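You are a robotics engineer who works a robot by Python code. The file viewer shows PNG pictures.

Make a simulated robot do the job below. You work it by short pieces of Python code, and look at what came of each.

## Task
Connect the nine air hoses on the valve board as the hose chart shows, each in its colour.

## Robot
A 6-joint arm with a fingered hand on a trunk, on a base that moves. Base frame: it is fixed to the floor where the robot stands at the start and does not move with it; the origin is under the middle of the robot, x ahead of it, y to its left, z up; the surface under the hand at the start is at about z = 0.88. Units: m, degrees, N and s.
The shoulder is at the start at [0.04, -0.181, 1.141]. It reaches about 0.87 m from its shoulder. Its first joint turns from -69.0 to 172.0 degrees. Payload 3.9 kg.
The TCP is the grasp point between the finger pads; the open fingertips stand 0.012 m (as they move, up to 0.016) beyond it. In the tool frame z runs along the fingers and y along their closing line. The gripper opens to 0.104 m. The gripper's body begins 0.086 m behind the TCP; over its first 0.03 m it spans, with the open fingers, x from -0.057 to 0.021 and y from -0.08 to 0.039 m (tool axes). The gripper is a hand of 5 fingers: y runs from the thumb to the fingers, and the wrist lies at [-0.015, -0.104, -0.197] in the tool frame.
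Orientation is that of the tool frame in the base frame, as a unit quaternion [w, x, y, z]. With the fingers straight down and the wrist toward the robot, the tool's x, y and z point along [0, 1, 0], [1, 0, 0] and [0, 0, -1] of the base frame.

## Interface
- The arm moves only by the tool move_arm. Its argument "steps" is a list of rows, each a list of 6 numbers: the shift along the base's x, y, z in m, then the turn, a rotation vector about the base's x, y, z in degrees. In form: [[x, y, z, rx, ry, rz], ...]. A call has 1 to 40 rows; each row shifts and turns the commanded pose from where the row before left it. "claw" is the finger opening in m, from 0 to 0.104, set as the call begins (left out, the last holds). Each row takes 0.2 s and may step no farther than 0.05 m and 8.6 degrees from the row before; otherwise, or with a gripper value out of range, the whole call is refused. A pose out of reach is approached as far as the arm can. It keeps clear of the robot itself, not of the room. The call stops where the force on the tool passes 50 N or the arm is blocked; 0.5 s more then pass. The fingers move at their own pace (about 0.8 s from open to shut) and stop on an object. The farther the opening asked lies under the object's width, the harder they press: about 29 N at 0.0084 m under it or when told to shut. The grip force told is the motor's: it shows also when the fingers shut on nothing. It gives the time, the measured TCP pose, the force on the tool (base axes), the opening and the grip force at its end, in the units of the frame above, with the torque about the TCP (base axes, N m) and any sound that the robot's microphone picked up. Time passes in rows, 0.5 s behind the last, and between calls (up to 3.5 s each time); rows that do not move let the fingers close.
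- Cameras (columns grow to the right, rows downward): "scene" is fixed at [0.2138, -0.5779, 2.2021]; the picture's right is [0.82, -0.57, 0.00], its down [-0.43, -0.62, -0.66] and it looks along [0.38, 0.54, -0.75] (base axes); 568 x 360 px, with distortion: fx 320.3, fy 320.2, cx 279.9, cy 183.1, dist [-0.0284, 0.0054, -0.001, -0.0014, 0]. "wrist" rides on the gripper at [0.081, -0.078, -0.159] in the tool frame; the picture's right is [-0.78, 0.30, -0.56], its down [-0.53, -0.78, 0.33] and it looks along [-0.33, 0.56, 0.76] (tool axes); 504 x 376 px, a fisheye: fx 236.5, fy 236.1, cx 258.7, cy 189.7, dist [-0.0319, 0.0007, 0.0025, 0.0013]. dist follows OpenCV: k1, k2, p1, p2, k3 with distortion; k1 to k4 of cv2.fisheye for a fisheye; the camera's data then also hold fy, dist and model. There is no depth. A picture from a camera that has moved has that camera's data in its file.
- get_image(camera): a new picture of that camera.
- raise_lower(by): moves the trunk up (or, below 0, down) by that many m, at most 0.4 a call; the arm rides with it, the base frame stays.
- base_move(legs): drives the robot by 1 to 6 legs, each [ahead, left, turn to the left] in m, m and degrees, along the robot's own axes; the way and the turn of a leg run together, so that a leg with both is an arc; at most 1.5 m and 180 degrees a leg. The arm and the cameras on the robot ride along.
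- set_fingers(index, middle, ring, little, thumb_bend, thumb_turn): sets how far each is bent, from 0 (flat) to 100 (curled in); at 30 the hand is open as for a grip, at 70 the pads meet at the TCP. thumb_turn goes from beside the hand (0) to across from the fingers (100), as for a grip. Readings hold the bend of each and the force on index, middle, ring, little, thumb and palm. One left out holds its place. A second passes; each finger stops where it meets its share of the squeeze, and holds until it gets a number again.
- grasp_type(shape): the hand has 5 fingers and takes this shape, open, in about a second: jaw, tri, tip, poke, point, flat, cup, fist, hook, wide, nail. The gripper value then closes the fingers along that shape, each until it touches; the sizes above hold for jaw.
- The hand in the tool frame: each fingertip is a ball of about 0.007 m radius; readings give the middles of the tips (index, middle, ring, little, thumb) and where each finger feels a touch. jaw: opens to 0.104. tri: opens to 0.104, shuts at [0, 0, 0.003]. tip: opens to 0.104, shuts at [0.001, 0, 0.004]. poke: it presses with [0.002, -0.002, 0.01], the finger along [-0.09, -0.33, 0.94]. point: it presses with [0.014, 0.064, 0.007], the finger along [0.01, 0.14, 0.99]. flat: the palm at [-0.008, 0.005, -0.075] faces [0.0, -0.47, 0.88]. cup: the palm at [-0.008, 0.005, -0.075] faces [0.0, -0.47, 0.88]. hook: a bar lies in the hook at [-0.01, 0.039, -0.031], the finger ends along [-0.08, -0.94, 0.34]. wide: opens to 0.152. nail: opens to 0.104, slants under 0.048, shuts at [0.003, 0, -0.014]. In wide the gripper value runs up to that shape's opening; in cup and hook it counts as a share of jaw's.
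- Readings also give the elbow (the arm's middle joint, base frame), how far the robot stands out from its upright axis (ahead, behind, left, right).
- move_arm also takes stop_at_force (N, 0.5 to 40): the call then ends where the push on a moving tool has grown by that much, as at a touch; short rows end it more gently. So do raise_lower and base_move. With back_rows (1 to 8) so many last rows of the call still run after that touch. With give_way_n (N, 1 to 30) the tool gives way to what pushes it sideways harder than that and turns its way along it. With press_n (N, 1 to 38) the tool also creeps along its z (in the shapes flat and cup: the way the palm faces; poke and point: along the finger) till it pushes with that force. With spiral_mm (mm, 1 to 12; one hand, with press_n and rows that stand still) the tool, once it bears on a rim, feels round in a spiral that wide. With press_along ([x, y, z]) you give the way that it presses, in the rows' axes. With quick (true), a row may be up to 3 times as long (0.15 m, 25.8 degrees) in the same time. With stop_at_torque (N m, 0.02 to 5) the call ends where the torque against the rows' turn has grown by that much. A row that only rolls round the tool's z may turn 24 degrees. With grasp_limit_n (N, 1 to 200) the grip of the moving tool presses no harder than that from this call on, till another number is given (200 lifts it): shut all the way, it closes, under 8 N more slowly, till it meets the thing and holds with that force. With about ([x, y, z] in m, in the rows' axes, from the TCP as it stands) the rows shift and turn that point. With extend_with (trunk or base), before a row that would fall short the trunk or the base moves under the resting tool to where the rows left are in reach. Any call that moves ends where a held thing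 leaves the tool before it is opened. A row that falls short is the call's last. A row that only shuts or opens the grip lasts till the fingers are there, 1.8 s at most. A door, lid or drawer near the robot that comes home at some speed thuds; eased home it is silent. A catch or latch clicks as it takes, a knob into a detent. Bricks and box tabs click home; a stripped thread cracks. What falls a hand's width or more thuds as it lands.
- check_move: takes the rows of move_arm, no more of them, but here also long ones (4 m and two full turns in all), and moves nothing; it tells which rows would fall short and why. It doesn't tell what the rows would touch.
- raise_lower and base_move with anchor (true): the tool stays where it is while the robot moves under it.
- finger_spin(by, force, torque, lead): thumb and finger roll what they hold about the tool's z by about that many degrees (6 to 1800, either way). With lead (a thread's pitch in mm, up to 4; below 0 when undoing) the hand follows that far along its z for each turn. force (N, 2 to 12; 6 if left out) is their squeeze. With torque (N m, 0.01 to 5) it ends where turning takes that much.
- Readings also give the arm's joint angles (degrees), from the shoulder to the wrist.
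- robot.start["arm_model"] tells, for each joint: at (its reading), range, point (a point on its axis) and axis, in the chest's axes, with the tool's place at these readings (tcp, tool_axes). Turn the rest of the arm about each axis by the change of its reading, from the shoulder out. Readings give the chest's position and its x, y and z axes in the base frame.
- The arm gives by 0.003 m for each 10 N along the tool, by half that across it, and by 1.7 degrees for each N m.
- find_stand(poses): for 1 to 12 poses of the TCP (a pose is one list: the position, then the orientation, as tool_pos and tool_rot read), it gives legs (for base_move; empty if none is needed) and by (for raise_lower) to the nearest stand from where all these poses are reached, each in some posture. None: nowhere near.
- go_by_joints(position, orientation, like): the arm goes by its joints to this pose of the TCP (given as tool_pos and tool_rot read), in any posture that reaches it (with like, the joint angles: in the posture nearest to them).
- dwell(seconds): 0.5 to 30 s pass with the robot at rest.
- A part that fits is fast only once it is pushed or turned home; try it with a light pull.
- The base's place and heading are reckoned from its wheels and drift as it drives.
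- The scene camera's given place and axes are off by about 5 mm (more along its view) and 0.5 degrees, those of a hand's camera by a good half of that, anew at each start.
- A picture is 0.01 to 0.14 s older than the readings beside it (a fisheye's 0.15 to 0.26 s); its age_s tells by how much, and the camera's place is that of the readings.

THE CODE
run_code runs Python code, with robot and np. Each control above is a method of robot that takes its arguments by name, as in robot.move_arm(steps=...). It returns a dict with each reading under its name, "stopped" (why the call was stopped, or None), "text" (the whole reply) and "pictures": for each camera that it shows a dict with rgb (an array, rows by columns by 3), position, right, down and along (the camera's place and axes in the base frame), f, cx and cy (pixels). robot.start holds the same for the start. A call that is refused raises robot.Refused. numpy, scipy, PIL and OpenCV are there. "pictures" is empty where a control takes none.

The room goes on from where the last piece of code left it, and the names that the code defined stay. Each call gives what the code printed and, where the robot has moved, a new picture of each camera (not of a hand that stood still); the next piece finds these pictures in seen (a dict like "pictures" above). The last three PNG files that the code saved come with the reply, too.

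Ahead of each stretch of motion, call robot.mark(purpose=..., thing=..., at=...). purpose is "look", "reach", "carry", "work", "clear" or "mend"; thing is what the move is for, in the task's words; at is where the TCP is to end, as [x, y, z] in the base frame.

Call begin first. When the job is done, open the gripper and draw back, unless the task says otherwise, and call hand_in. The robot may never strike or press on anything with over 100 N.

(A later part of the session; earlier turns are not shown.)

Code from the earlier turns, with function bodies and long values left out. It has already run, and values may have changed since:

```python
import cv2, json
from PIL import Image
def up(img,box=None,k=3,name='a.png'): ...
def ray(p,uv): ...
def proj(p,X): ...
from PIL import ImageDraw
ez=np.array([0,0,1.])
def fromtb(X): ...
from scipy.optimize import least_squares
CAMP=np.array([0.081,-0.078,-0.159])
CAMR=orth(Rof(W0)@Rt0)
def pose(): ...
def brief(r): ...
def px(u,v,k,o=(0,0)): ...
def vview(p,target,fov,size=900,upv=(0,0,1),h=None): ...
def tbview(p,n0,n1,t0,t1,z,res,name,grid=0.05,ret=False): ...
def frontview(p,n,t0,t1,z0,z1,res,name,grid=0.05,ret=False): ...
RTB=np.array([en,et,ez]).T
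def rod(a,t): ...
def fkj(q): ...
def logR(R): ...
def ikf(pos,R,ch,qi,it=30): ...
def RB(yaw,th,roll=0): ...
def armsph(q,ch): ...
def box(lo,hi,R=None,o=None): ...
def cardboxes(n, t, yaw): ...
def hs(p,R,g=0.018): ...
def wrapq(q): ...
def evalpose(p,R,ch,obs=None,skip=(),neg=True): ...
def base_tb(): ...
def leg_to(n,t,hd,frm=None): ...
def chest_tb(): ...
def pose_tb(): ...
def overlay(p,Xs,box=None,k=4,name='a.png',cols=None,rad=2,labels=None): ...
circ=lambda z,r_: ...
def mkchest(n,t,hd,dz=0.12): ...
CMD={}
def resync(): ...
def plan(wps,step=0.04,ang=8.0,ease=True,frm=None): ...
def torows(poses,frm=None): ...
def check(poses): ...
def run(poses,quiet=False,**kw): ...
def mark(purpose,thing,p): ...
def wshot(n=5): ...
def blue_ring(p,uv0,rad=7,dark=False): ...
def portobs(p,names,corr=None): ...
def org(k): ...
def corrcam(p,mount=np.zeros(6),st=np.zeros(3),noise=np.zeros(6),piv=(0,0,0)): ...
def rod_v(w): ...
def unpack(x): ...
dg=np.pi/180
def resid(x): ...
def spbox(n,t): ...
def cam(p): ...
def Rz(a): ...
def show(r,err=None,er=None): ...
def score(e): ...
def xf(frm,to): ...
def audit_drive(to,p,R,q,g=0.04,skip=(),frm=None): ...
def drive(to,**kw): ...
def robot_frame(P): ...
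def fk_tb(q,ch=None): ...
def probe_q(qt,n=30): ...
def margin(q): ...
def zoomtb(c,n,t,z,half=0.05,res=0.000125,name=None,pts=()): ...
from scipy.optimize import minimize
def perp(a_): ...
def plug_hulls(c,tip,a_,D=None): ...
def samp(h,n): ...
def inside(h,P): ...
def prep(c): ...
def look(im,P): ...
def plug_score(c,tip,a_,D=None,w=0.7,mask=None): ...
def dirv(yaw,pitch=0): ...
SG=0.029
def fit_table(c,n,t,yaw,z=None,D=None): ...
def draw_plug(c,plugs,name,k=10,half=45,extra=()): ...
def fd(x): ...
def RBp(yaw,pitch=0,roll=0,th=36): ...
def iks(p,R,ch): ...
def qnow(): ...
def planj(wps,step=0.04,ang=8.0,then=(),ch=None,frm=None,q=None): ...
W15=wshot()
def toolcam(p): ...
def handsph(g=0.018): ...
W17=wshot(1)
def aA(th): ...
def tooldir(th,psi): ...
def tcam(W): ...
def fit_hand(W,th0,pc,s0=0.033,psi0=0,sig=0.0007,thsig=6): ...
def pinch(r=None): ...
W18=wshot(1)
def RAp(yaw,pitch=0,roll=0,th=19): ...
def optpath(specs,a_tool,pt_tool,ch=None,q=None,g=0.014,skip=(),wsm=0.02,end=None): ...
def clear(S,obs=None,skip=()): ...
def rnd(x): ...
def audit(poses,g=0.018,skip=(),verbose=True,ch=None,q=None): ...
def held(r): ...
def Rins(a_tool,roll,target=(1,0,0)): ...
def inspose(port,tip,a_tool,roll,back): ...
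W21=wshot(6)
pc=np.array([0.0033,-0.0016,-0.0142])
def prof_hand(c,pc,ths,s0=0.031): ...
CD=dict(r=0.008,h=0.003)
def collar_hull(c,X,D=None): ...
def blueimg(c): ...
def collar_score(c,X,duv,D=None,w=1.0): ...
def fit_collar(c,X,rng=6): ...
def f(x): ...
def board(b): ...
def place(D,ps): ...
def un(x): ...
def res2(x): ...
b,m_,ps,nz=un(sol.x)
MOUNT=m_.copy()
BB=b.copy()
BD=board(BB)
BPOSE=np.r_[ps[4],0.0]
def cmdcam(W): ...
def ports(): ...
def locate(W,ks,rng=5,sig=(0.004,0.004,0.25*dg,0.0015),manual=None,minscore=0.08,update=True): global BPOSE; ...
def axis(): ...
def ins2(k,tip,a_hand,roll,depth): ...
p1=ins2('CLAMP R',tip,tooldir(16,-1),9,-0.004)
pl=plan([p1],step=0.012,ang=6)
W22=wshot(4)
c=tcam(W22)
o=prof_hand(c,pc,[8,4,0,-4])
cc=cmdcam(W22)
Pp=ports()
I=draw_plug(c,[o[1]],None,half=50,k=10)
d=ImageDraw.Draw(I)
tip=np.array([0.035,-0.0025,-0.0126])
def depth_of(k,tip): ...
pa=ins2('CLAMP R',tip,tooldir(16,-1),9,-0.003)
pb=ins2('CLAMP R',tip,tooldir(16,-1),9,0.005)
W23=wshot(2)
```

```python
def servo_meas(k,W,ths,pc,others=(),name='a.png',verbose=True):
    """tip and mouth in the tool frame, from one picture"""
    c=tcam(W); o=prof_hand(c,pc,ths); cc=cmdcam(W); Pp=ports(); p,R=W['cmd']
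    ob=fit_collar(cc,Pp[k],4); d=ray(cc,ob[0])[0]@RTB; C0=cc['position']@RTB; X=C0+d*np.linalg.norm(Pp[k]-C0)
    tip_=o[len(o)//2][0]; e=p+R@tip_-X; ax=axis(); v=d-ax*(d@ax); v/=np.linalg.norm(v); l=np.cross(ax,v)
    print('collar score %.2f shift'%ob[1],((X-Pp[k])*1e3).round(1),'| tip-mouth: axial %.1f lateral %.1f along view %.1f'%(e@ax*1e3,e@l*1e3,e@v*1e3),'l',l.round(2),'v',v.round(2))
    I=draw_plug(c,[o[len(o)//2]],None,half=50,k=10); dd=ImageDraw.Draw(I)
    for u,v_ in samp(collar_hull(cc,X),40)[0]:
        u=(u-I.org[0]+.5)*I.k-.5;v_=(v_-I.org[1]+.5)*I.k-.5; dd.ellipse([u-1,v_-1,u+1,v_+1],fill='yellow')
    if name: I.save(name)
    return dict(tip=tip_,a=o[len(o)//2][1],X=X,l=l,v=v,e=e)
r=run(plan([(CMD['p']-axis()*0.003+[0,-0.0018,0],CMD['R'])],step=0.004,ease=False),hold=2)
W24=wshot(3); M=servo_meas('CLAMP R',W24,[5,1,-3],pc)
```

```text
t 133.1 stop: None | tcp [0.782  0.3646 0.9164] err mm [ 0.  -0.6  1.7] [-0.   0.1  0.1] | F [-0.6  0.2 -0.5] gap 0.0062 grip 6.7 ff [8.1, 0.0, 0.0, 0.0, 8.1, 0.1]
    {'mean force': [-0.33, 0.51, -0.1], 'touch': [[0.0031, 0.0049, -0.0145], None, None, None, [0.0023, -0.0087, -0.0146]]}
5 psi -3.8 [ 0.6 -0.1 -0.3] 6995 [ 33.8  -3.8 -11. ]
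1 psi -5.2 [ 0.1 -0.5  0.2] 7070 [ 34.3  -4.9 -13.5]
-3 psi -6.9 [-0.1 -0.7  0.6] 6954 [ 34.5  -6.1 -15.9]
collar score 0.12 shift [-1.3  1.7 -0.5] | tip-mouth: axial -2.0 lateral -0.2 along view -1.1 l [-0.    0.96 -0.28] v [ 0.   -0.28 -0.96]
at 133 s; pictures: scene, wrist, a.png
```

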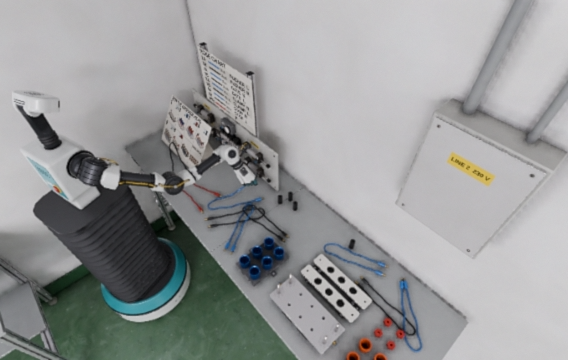

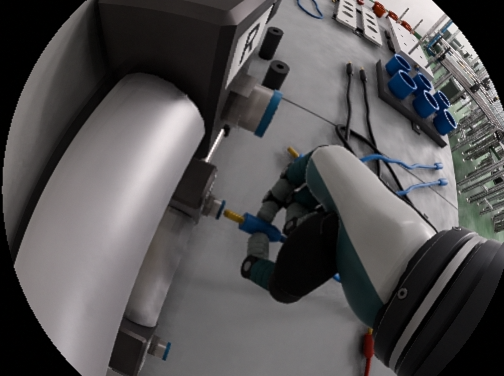

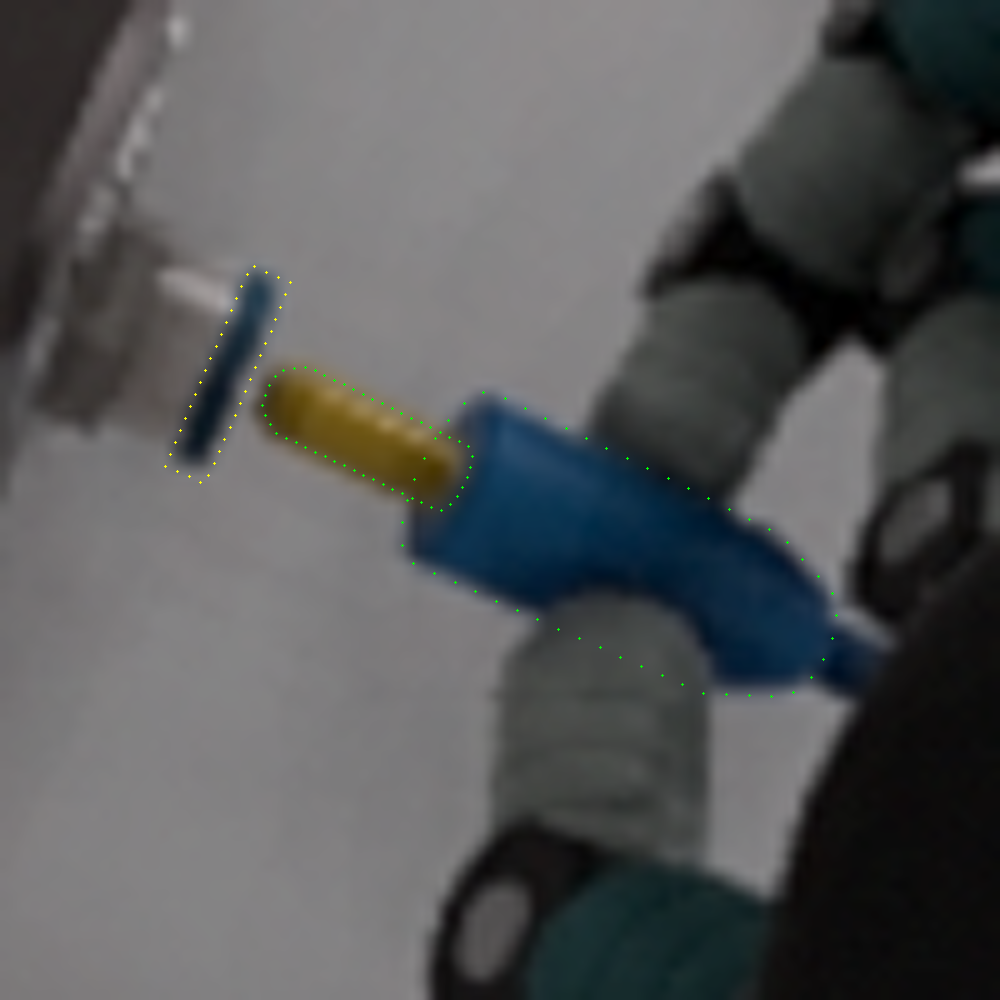

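```python
tip=M['tip']
pa=(CMD['p']+M['v']*0.0009-M['l']*0.0002,CMD['R']); pb=(pa[0]+axis()*0.008,pa[1])
r=run([pa,pa]+plan([pb],step=0.002,ease=False,frm=pa),stop_at_force=3,claw=0.0,grasp_limit_n=28); print(depth_of('CLAMP R',tip))
W25=wshot(2); up(W25['rgb'],(195,170,295,270),10,'a.png')
```

```text
t 134.9 stop: stopped in row 6: the force on the tool changed by as much as was asked; the commanded pose now lies on the ro | tcp [0.7856 0.3638 0.9144] err mm [-4.5 -0.8 -0. ] [ 0. -0. -0.] | F [-1.8  0.2  0.3] gap 0.0053 grip 20.7 ff [19.3, 0.0, 0.1, 0.0, 18.7, 0.0]
    {'touch': [[0.0021, 0.0044, -0.0136], None, None, None, [0.0027, -0.0082, -0.0152]]}
[ 0.2  0.7 -0.2]
at 135 s; pictures: scene, wrist, a.png
```

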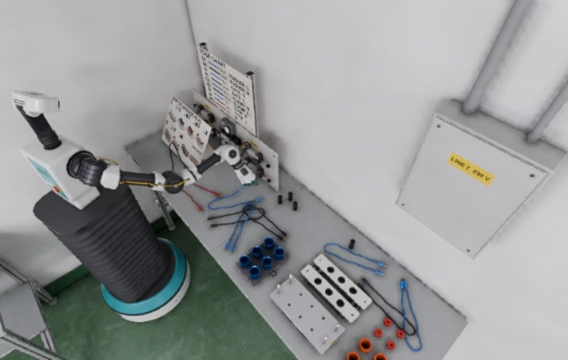

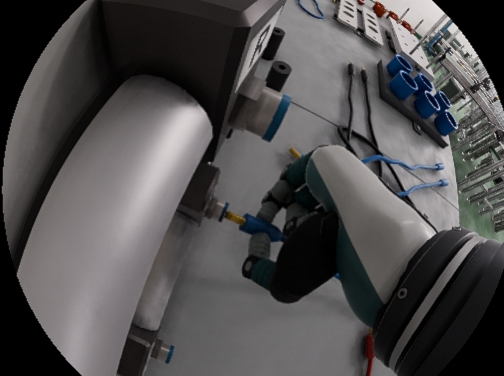

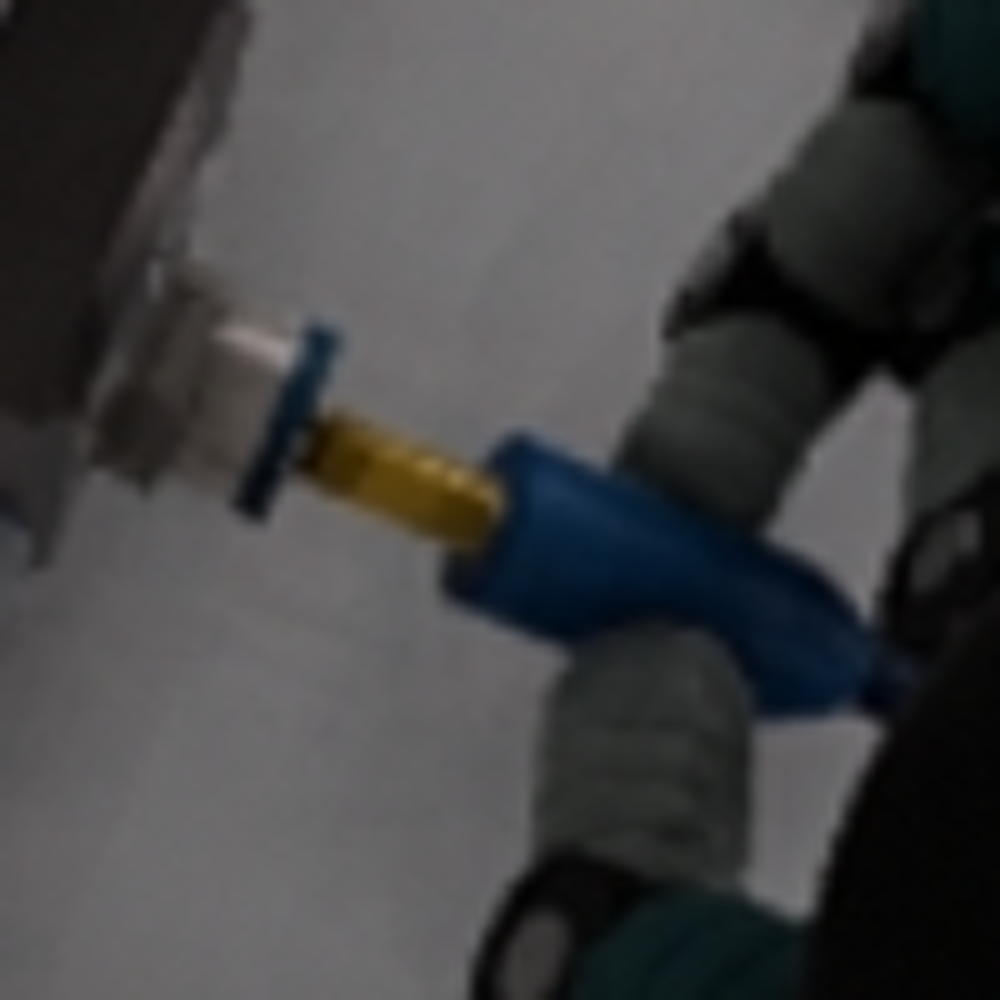

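```python
W25=wshot(5); M=servo_meas('CLAMP R',W25,[5,1,-3],np.array([0.0025,-0.0019,-0.0144]))
locate(W25,['CLAMP R','CLAMP L','PUSHER R'],update=False);
```

```text
5 psi -5.7 [0.3 0.1 0. ] 6853 [ 33.3  -4.9 -11.4]
1 psi -7.6 [ 0.1 -0.1 -0. ] 7019 [ 33.2  -6.1 -13.7]
-3 psi -8.8 [-0.3 -0.4  0.6] 6972 [ 33.6  -7.2 -16.4]
collar score 0.10 shift [-0.8  1.7 -0.5] | tip-mouth: axial -0.1 lateral 0.0 along view -0.4 l [-0.    0.96 -0.27] v [ 0.   -0.27 -0.96]
board [ 0.8115  0.6465  0.6406 -0.0009] shift mm [-2.2  1.7  0.5] res px {'CLAMP R': 1.5, 'CLAMP L': 0.2, 'PUSHER R': 0.3}
at 135 s; pictures: a.png
```

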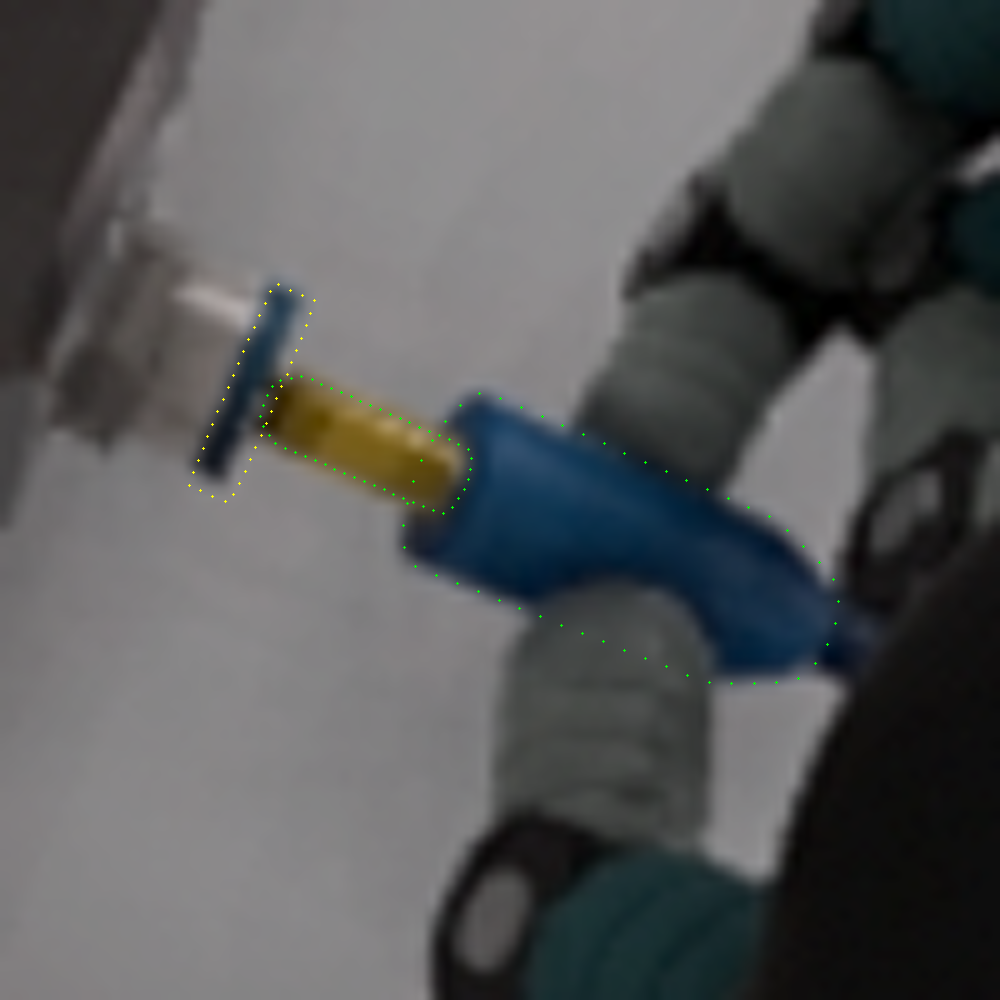

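```python
CD.update(r=0.0076,h=0.0025)
v_,l_=M['v'],M['l']; tip=M['tip']
pa=(CMD['p']-axis()*0.002+v_*0.0015-l_*0.0008,CMD['R']); pb=(pa[0]+v_*0.002,pa[1]); pb2=(pb[0]+axis()*0.0015,pa[1])
r=run([pa,pb,pb2]); print(depth_of('CLAMP R',tip))
p_=CMD['p'].copy(); R_=CMD['R']
pl=[(p_,R_)]*2+[(p_-v_*0.0008*i,R_) for i in range(1,10)]
r=run(pl,press_n=3,press_along=[float(x) for x in fromtb(axis())]); print(depth_of('CLAMP R',tip))
W26=wshot(2); up(W26['rgb'],(195,170,295,270),10,'a.png')
```

```text
t 136.0 stop: None | tcp [0.7862 0.3624 0.9122] err mm [1.1 0.4 0.9] [-0.   0.1  0.1] | F [-1.3  0.9  0.3] gap 0.005 grip 12.6 ff [14.0, 0.0, 0.0, 0.0, 13.9, 0.0]
    {'touch': [[0.0028, 0.0044, -0.0144], None, None, None, [0.0028, -0.0094, -0.0157]]}
[-1.   0.3 -3. ]
t 138.8 stop: None | tcp [0.7867 0.364  0.9189] err mm [ 1.3 -0.2  0.4] [ 0.1 -0.1  0.2] | F [ 0.3 -0.2 -0.8] gap 0.005 grip 13.0 ff [17.0, 0.1, 0.1, 0.0, 17.1, 0.1]
    {'touch': [[0.0041, 0.0051, -0.0135], None, None, None, [0.0028, -0.0082, -0.0151]]}
[0.2 2.1 4.4]
at 139 s; pictures: scene, wrist, a.png
```

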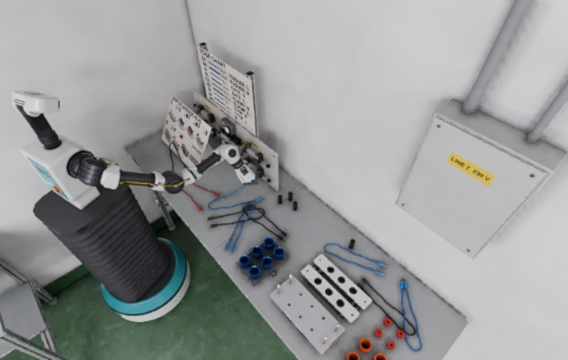

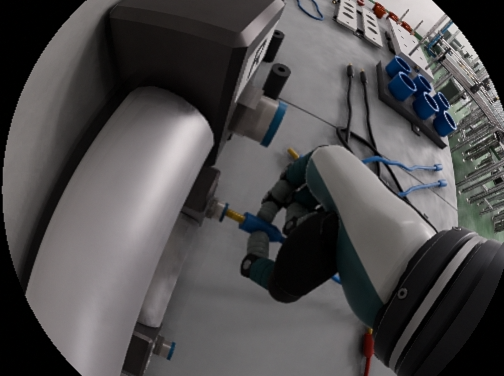

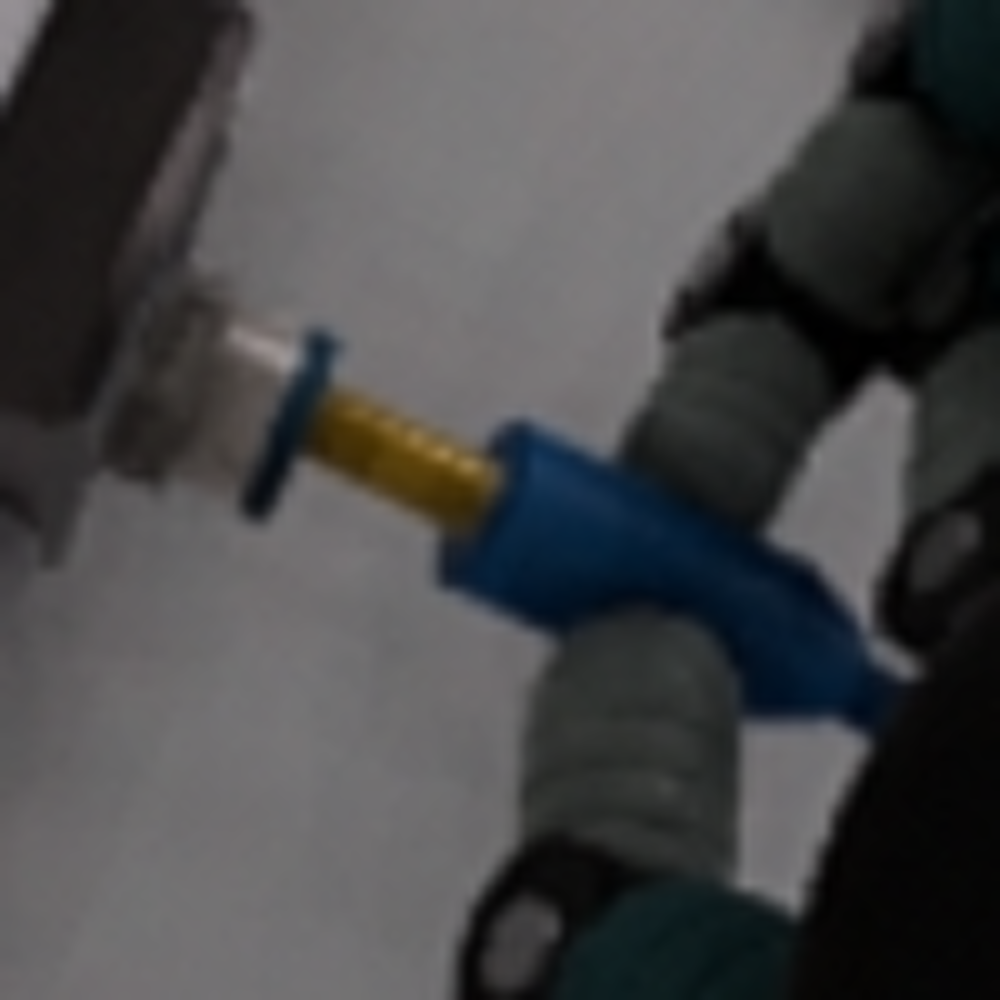

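```python
r=run(plan([(CMD['p']+axis()*0.0045-v_*0.001,CMD['R'])],step=0.0015,ease=False),stop_at_force=5); print(depth_of('CLAMP R',tip))
W27=wshot(2); up(W27['rgb'],(195,170,295,270),10,'a.png')
```

```text
t 140.2 stop: None | tcp [0.7895 0.3647 0.9199] err mm [-1.7  0.4  0. ] [-0.1  0.1 -0.1] | F [-3.8  0.4 -0.4] gap 0.0054 grip 28.4 ff [21.9, 0.0, 0.0, 0.0, 21.7, 0.0]
    {'touch': [[0.0037, 0.0044, -0.0139], None, None, None, [0.0035, -0.0082, -0.0151]]}
[4.2 2.5 5.4]
at 140 s; pictures: scene, wrist, a.png
```

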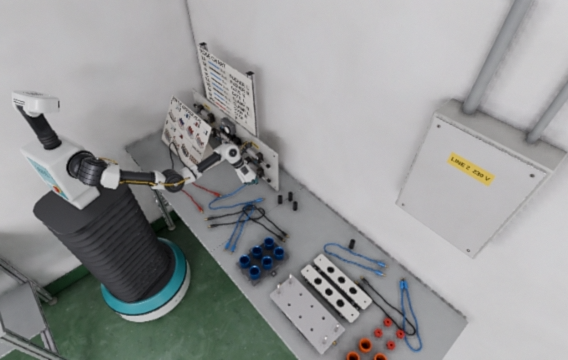

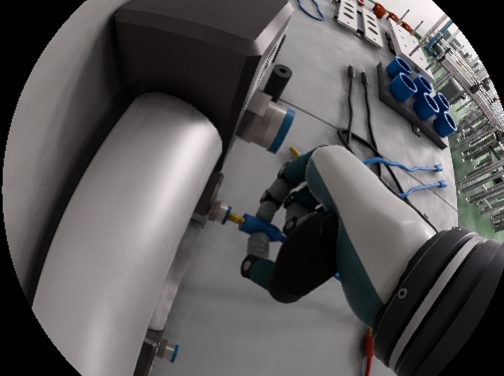

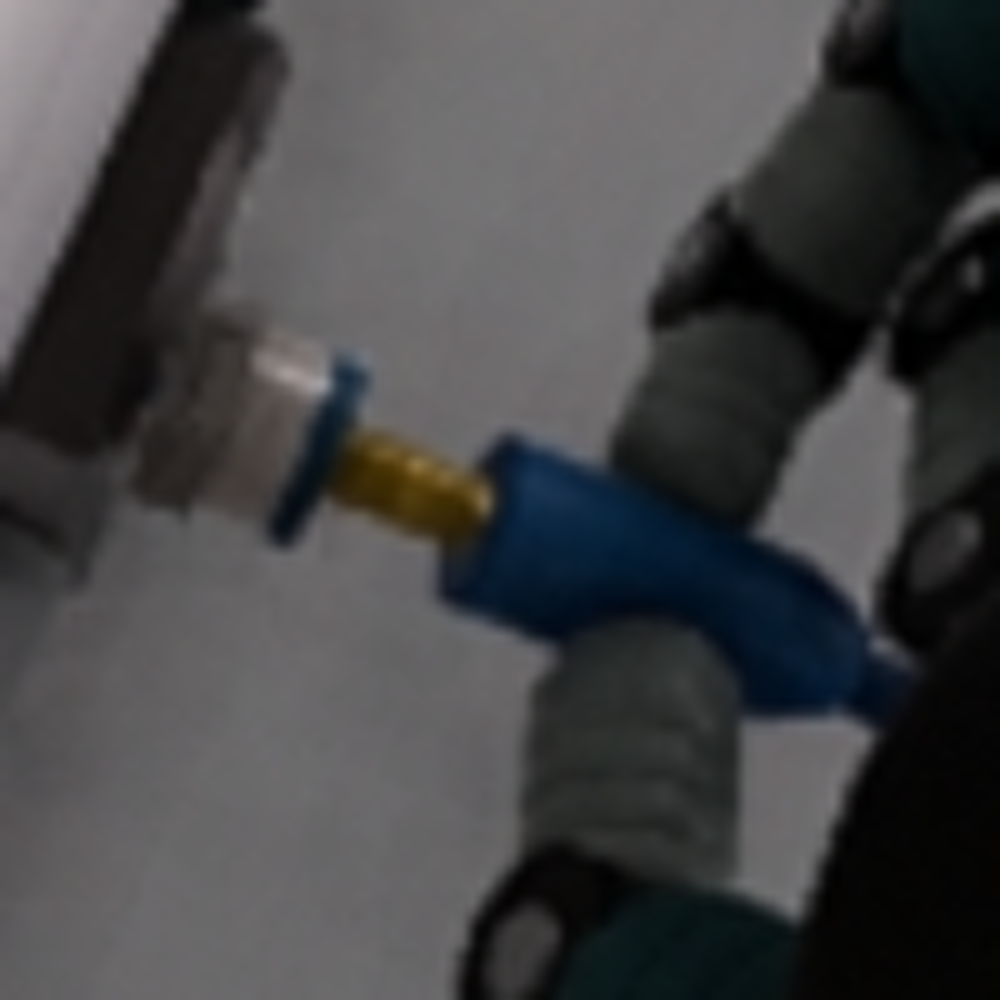

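```python
W27=wshot(5); pc=np.array([0.0035,-0.0017,-0.0145]); c=tcam(W27); o=prof_hand(c,pc,[20,16,12,8,4,0,-4])
locate(W27,['CLAMP R','CLAMP L','PUSHER R'],update=True)
print('pinch vs port',depth_of('CLAMP R',pc)); print('port axis in tool',CMD['R'].T@axis())
Image.fromarray(np.hstack([np.array(draw_plug(c,[o[i]],None,half=32,k=8)) for i in (1,3,5)])).save('a.png')
```

```text
20 psi 0.6 [ 1.  -0.1  0. ] 5117 [32.3 -1.5 -3. ]
16 psi -1.7 [ 0.3 -0.3 -0.3] 5514 [32.9 -2.9 -5.7]
12 psi -3.3 [ 0.6 -0.2 -0. ] 5685 [33.6 -3.7 -7.5]
8 psi -4.9 [ 0.5 -0.4 -0. ] 5762 [33.9 -4.7 -9.7]
4 psi -7.0 [ 0.1 -0.5 -0.2] 5799 [ 34.   -5.9 -12.3]
0 psi -8.1 [ 0.2 -0.7 -0.1] 5860 [ 34.   -6.7 -14.3]
-4 psi -9.4 [ 0.1 -0.8  0.3] 5724 [ 34.2  -7.6 -16.6]
board [ 8.132e-01  6.465e-01  7.359e-01 -7.000e-04] shift mm [-0.5  1.7  0.7] res px {'CLAMP R': 0.2, 'CLAMP L': 0.2, 'PUSHER R': 0.1}
pinch vs port [-27.1  -1.5  -3.2]
port axis in tool [ 0.9607139  -0.02958223  0.27595957]
at 140 s; pictures: a.png
```

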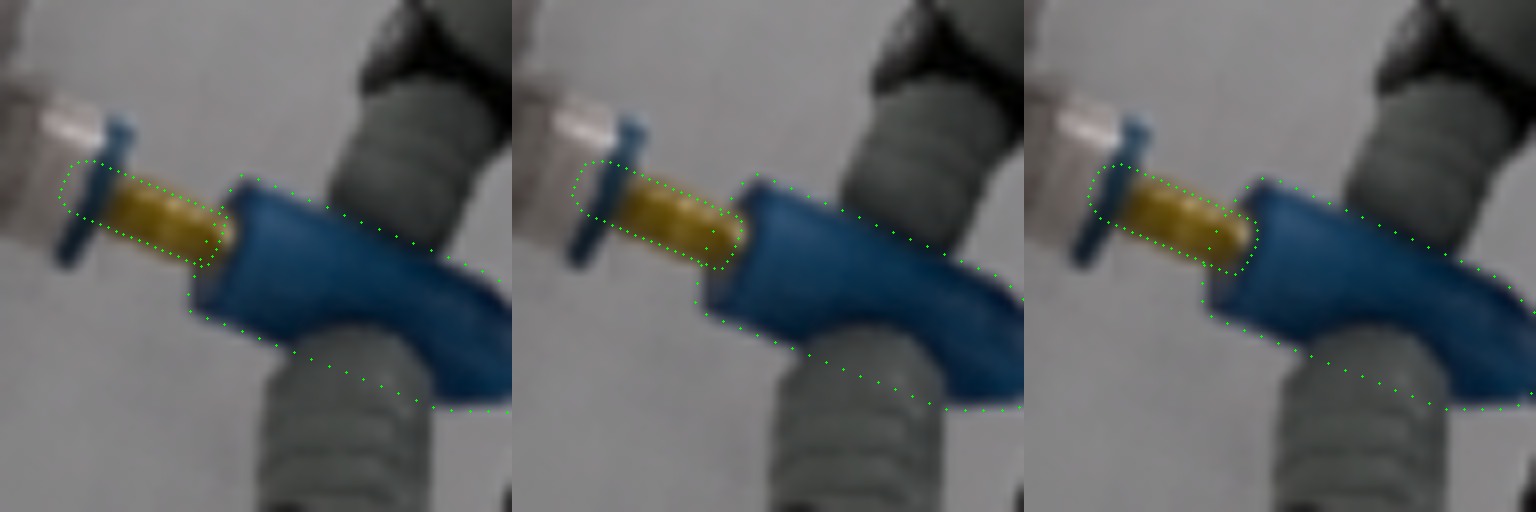

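```python
o=prof_hand(tcam(W17),np.array([0.003,-0.0005,-0.0135]),[31,27,23,19,15,11,7])
o=prof_hand(tcam(W18),np.array([0.0035,-0.0017,-0.0142]),[27,23,19,15,11,7])
c15=cam(W15)
for pit in (-8,-4,0,4,8):
    f=lambda x,w:-plug_score(c15,np.array([0.468+x[0]*1e-3,0.717+x[1]*1e-3,0.8873])+dirv(88+x[2]*3,pit)*SG,dirv(88+x[2]*3,pit),None,w)
    s_=minimize(f,np.zeros(3),args=(0.7,),method='Nelder-Mead',options=dict(initial_simplex=np.vstack([np.zeros(3),np.eye(3)]))); print(pit,s_.x.round(2),round(-s_.fun))
```

```text
31 psi 1.7 [ 0.3 -1.9 -0.6] 6300 [28.9 -1.5  2.4]
27 psi 0.4 [ 0.7 -1.9 -0.4] 6505 [30.  -2.1  1. ]
23 psi -1.0 [ 1.  -1.9 -0.3] 6837 [30.9 -2.9 -0.6]
19 psi -3.8 [ 0.9 -1.6 -0.4] 6896 [31.4 -4.1 -2.7]
15 psi -4.9 [ 1.  -1.7 -0.4] 6940 [32.1 -4.8 -4.7]
11 psi -6.8 [ 0.6 -1.8 -0.5] 6982 [32.4 -5.9 -7.1]
7 psi -8.6 [ 0.3 -1.8 -0.2] 6907 [32.9 -6.9 -9.5]
27 psi 0.8 [ 0.6 -0.3 -0.1] 6834 [30.8 -1.5  0.4]
23 psi -0.6 [ 0.8 -0.3 -0.1] 7172 [31.7 -2.4 -1.4]
19 psi -2.3 [ 1.  -0.3 -0.2] 6918 [32.3 -3.2 -3.3]
15 psi -4.2 [ 0.8 -0.3 -0.2] 7305 [32.9 -4.2 -5.5]
11 psi -6.0 [ 0.5 -0.5 -0.3] 7334 [33.4 -5.4 -7.9]
7 psi -7.6 [ 0.3 -0.6 -0.2] 7274 [ 33.7  -6.4 -10.2]
-8 [ 0.29  0.29 -1.34] 4661
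-4 [ 0.16  0.01 -0.83] 4719
0 [ 0.46  0.08 -0.01] 4813
4 [ 0.58  0.26 -0.98] 4911
8 [0.14 0.05 0.86] 4975
at 140 s; pictures: none, as the robot has not moved
```

```python
AX3=lambda:[float(x) for x in fromtb(axis())]
pa=ins2('CLAMP R',pc,tooldir(20,-1.5),9,-0.0265)
pl=plan([pa],step=0.0012,ang=1.5,ease=False); audit(pl+[ins2('CLAMP R',pc,tooldir(20,-1.5),9,-0.016)],0.014)
r=run(pl,stop_at_force=8); print(depth_of('CLAMP R',pc))
r=run([],hold=8,press_n=10,press_along=AX3()); print(depth_of('CLAMP R',pc))
W28=wshot(2); up(W28['rgb'],(195,170,295,270),10,'a.png')
```

```text
rows 5 ikerr 0.000 jump 5 margin (32, 1, [46, 27, 50, -9, -83, 99]) arm (0.053, 'cylR', 7, 4) hand (0.006, 'cylR', 20, 0) end [47, 27, 47, -10, -80, 100]
t 141.4 stop: None | tcp [0.791  0.3663 0.922 ] err mm [-1.4  0.4 -1.1] [-0.   0.2  0.2] | F [-3.9 -0.3 -2.4] gap 0.0048 grip 28.0 ff [25.4, 0.0, 0.1, 0.0, 24.1, 0.0]
    {'touch': [[0.0038, 0.0044, -0.0145], None, None, None, [0.0039, -0.0079, -0.0152]]}
[-26.9   0.1  -0.3]
t 143.4 stop: None | tcp [0.7951 0.3661 0.9224] err mm [ 3.1 -0.  -0.4] [0.  0.1 0.1] | F [-7.7 -1.6 -0.9] gap 0.0049 grip 28.2 ff [26.6, 0.0, 0.0, 0.0, 25.3, 0.1]
    {'mean force': [-5.38, -1.26, -1.97], 'touch': [[0.0047, 0.005, -0.0142], None, None, None, [0.0025, -0.0081, -0.0149]]}
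[-23.7   0.1  -0.7]
at 143 s; pictures: scene, wrist, a.png
```

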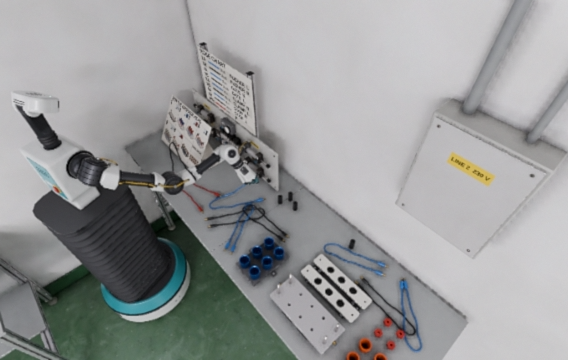

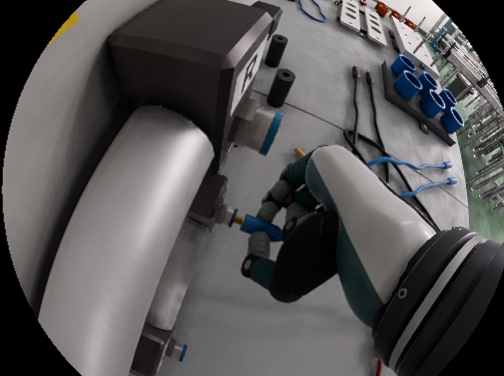

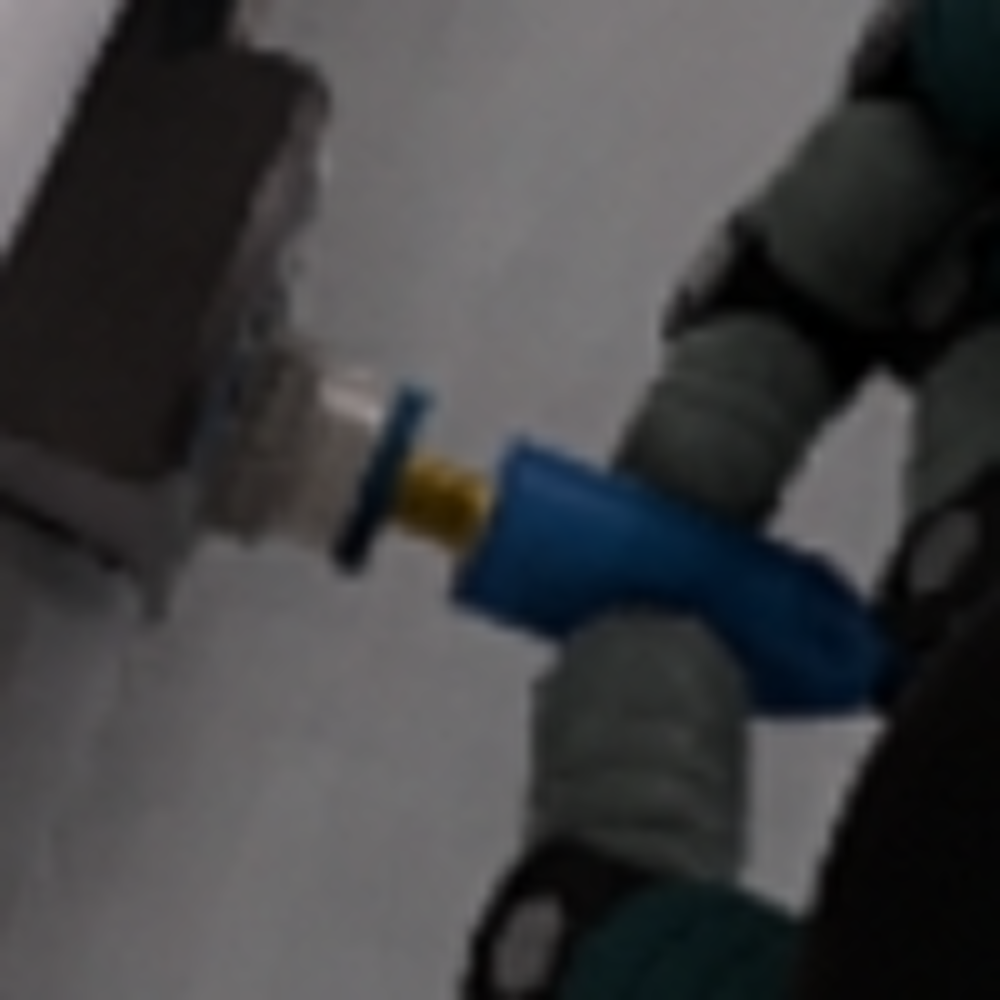

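```python
r=run(plan([(CMD['p']+axis()*0.011,CMD['R'])],step=0.002,ease=False),stop_at_force=12); print(depth_of('CLAMP R',pc)); print(r['text'])
W29=wshot(2); up(W29['rgb'],(195,170,295,270),10,'a.png')
```

```text
t 144.9 stop: None | tcp [0.8041 0.3646 0.9238] err mm [-2.  -1.6  1.4] [ 0.  -0.1 -0.1] | F [-14.9   0.1   0. ] gap 0.0053 grip 28.1 ff [27.0, 0.0, 0.2, 0.0, 27.4, 0.0]
    {'touch': [[0.0043, 0.0051, -0.0133], None, None, None, [0.0012, -0.0077, -0.0158]], 'heard': 'snap'}
[-13.3  -0.4  -0.3]
time_s: 144.9
tool_pos: [0.7592, 0.4506, 0.9238]
tool_rot: [-0.09, 0.981, 0.033, 0.166]
wrist_force: [-14.8, -1.5, 0.0]
torque: [0.06, -0.19, -0.1]
finger_gap: 0.0053
grip_force: 28.1
shape: nail
bend: [75.0, 100.0, 100.0, 100.0, 50.0, 100.0]
finger forces: [27.0, 0.0, 0.2, 0.0, 27.4, 0.0]
fingertips: [[0.0043, 0.0082, -0.0136], [-0.0083, -0.0015, -0.0582], [-0.0253, -0.0038, -0.066], [-0.0366, -0.0048, -0.071], [0.0009, -0.0115, -0.016]]
touch: [[0.0043, 0.0051, -0.0133], -, -, -, [0.0012, -0.0077, -0.0158]]
joint angles: [47.4, 26.8, 0.0, 47.7, -10.6, -80.7, 99.7]
elbow: [0.3651, 0.5477, 1.0832]
joints allow a turn about the tool's z of: [20.0, -130.0]
trunk travel left (down, up): [-0.37, 0.087]
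robot x, y, heading: [0.0002, 0.7483, 24.0]
stands out: [0.584, 0.325, 0.284, 0.635]
chest position: [-0.0189, 0.7331, 1.2666]
chest axes: [[0.9117, 0.4104, -0.0207], [-0.4105, 0.9119, 0.0028], [0.02, 0.0059, 0.9998]]
heard: snap
at 145 s; pictures: scene, wrist, a.png
```

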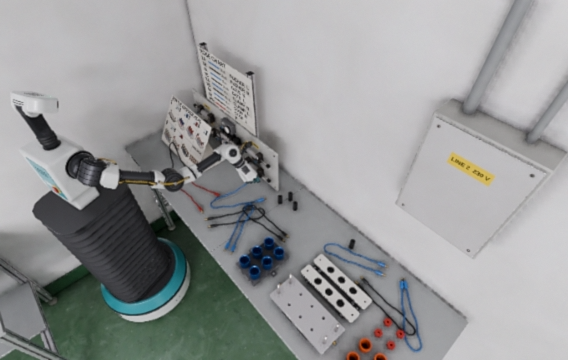

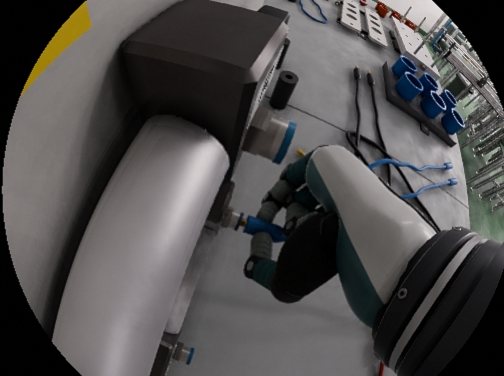

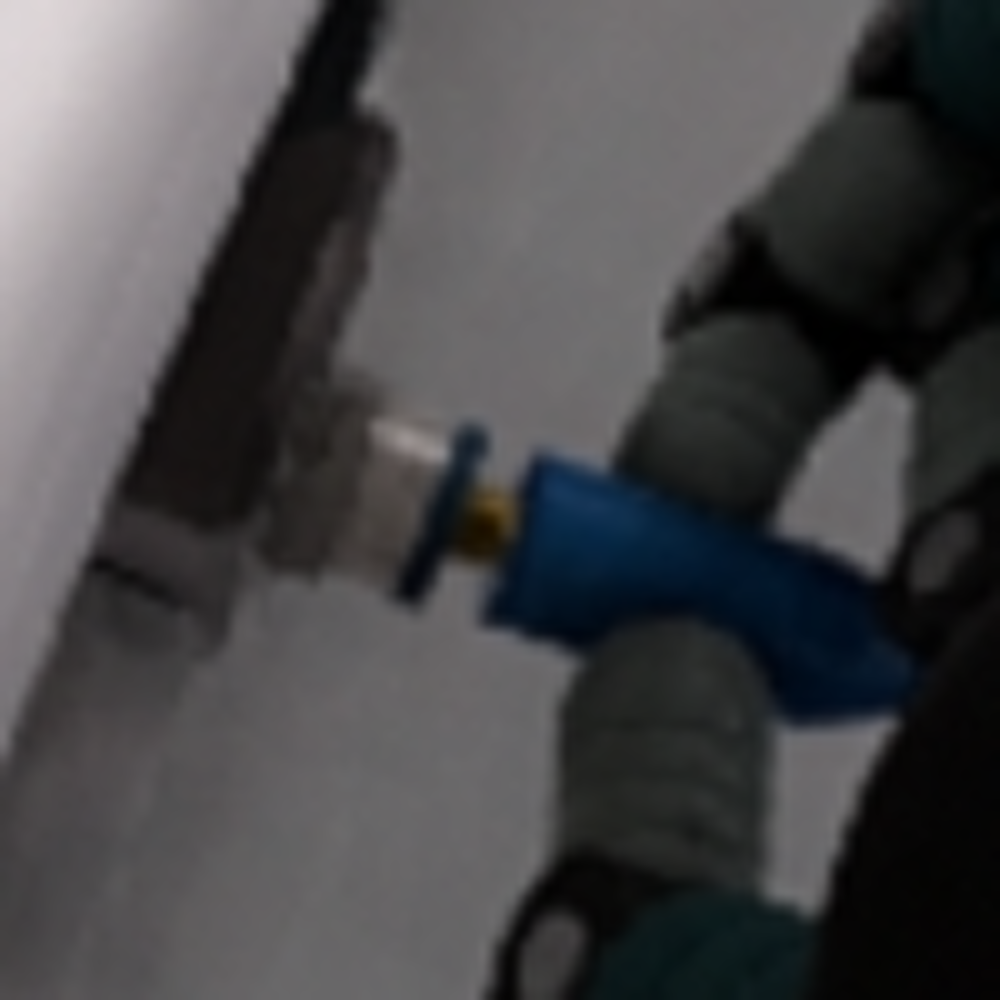

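```python
Wa=wshot(3)
r=run(plan([(CMD['p']+axis()*0.004,CMD['R'])],step=0.001,ease=False),stop_at_force=7,hold=2); print(depth_of('CLAMP R',pc))
Wb=wshot(3)
Image.fromarray(np.hstack([cv2.resize((255*(W['rgb'][195:255,220:290]/255.)**0.7).astype(np.uint8),None,fx=11,fy=11,interpolation=cv2.INTER_CUBIC) for W in (Wa,Wb)])).save('a.png')
```

```text
t 146.7 stop: stopped in row 6: the force on the tool changed by as much as was asked; the commanded pose now lies on the ro | tcp [0.8063 0.365  0.9235] err mm [-3.1 -0.7  0.7] [-0.2  0.1 -0.3] | F [-9.8  2.2  2.3] gap 0.0056 grip 27.8 ff [27.2, 0.0, 0.1, 0.0, 30.0, 0.0]
    {'mean force': [-19.67, 0.17, 0.25], 'touch': [[0.0038, 0.0056, -0.0143], None, None, None, [0.0002, -0.0081, -0.0161]]}
[-12.5  -1.1   0.4]
at 147 s; pictures: scene, wrist, a.png
```

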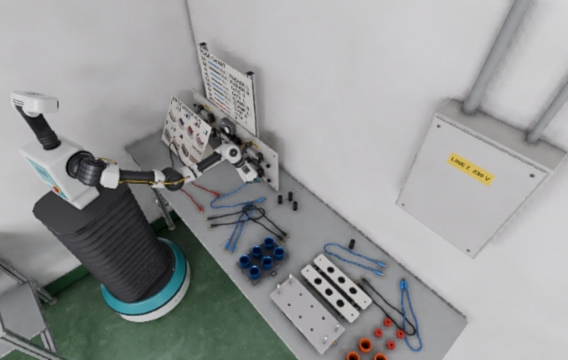

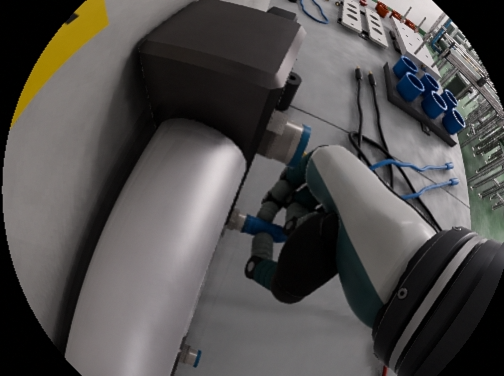

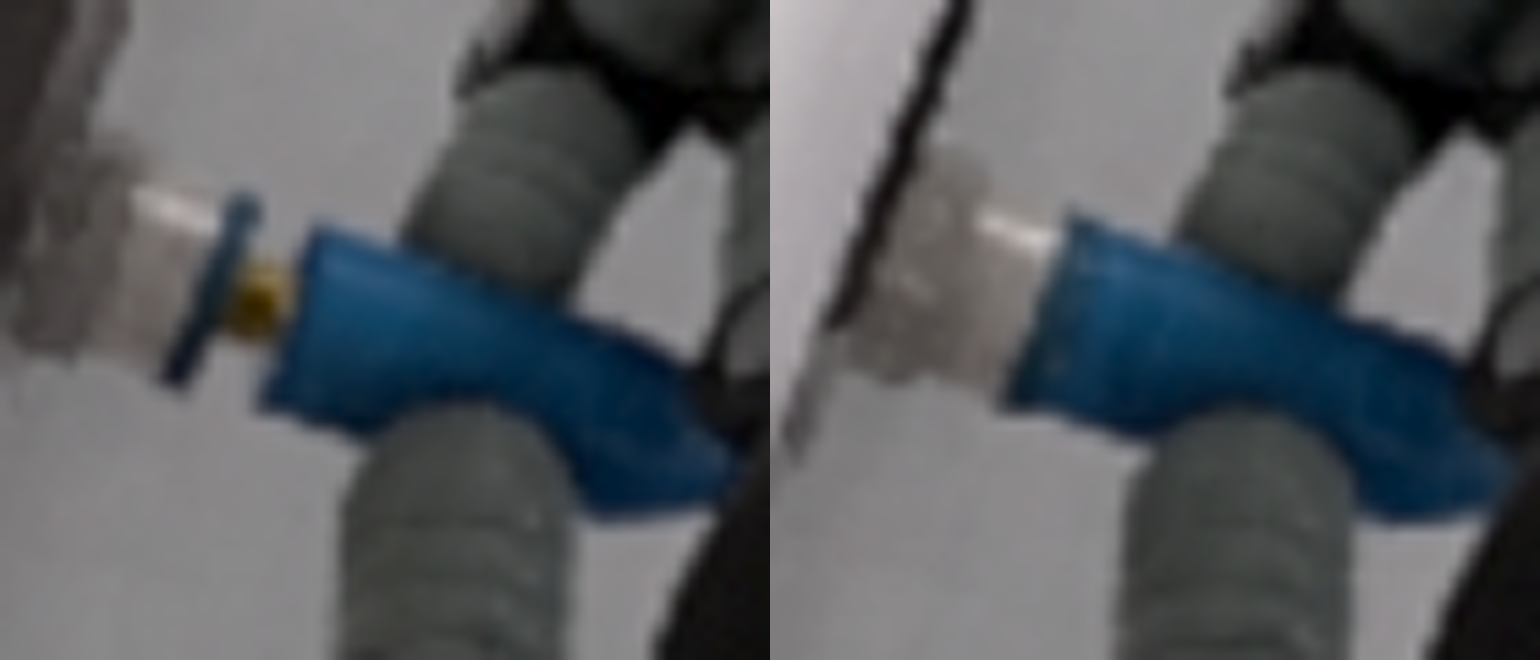

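```python
r=run(plan([(CMD['p']-axis()*0.0055,CMD['R'])],step=0.002,ease=False),hold=2,stop_at_force=17); print(depth_of('CLAMP R',pc))
Wb=wshot(3); up(Wb['rgb'],(195,170,295,270),8,'a.png')
```

```text
t 147.8 stop: None | tcp [0.8039 0.3652 0.9224] err mm [ 3.1  0.2 -1.1] [ 0.1 -0.   0.1] | F [-0.7  0.6  1.4] gap 0.0054 grip 27.9 ff [27.8, 0.0, 0.0, 0.1, 28.2, 0.0]
    {'mean force': [-1.74, -0.08, 1.52], 'touch': [[0.0037, 0.0046, -0.0139], None, None, None, [0.0011, -0.0079, -0.0161]]}
[-17.  -1.   0.]
at 148 s; pictures: scene, wrist, a.png
```

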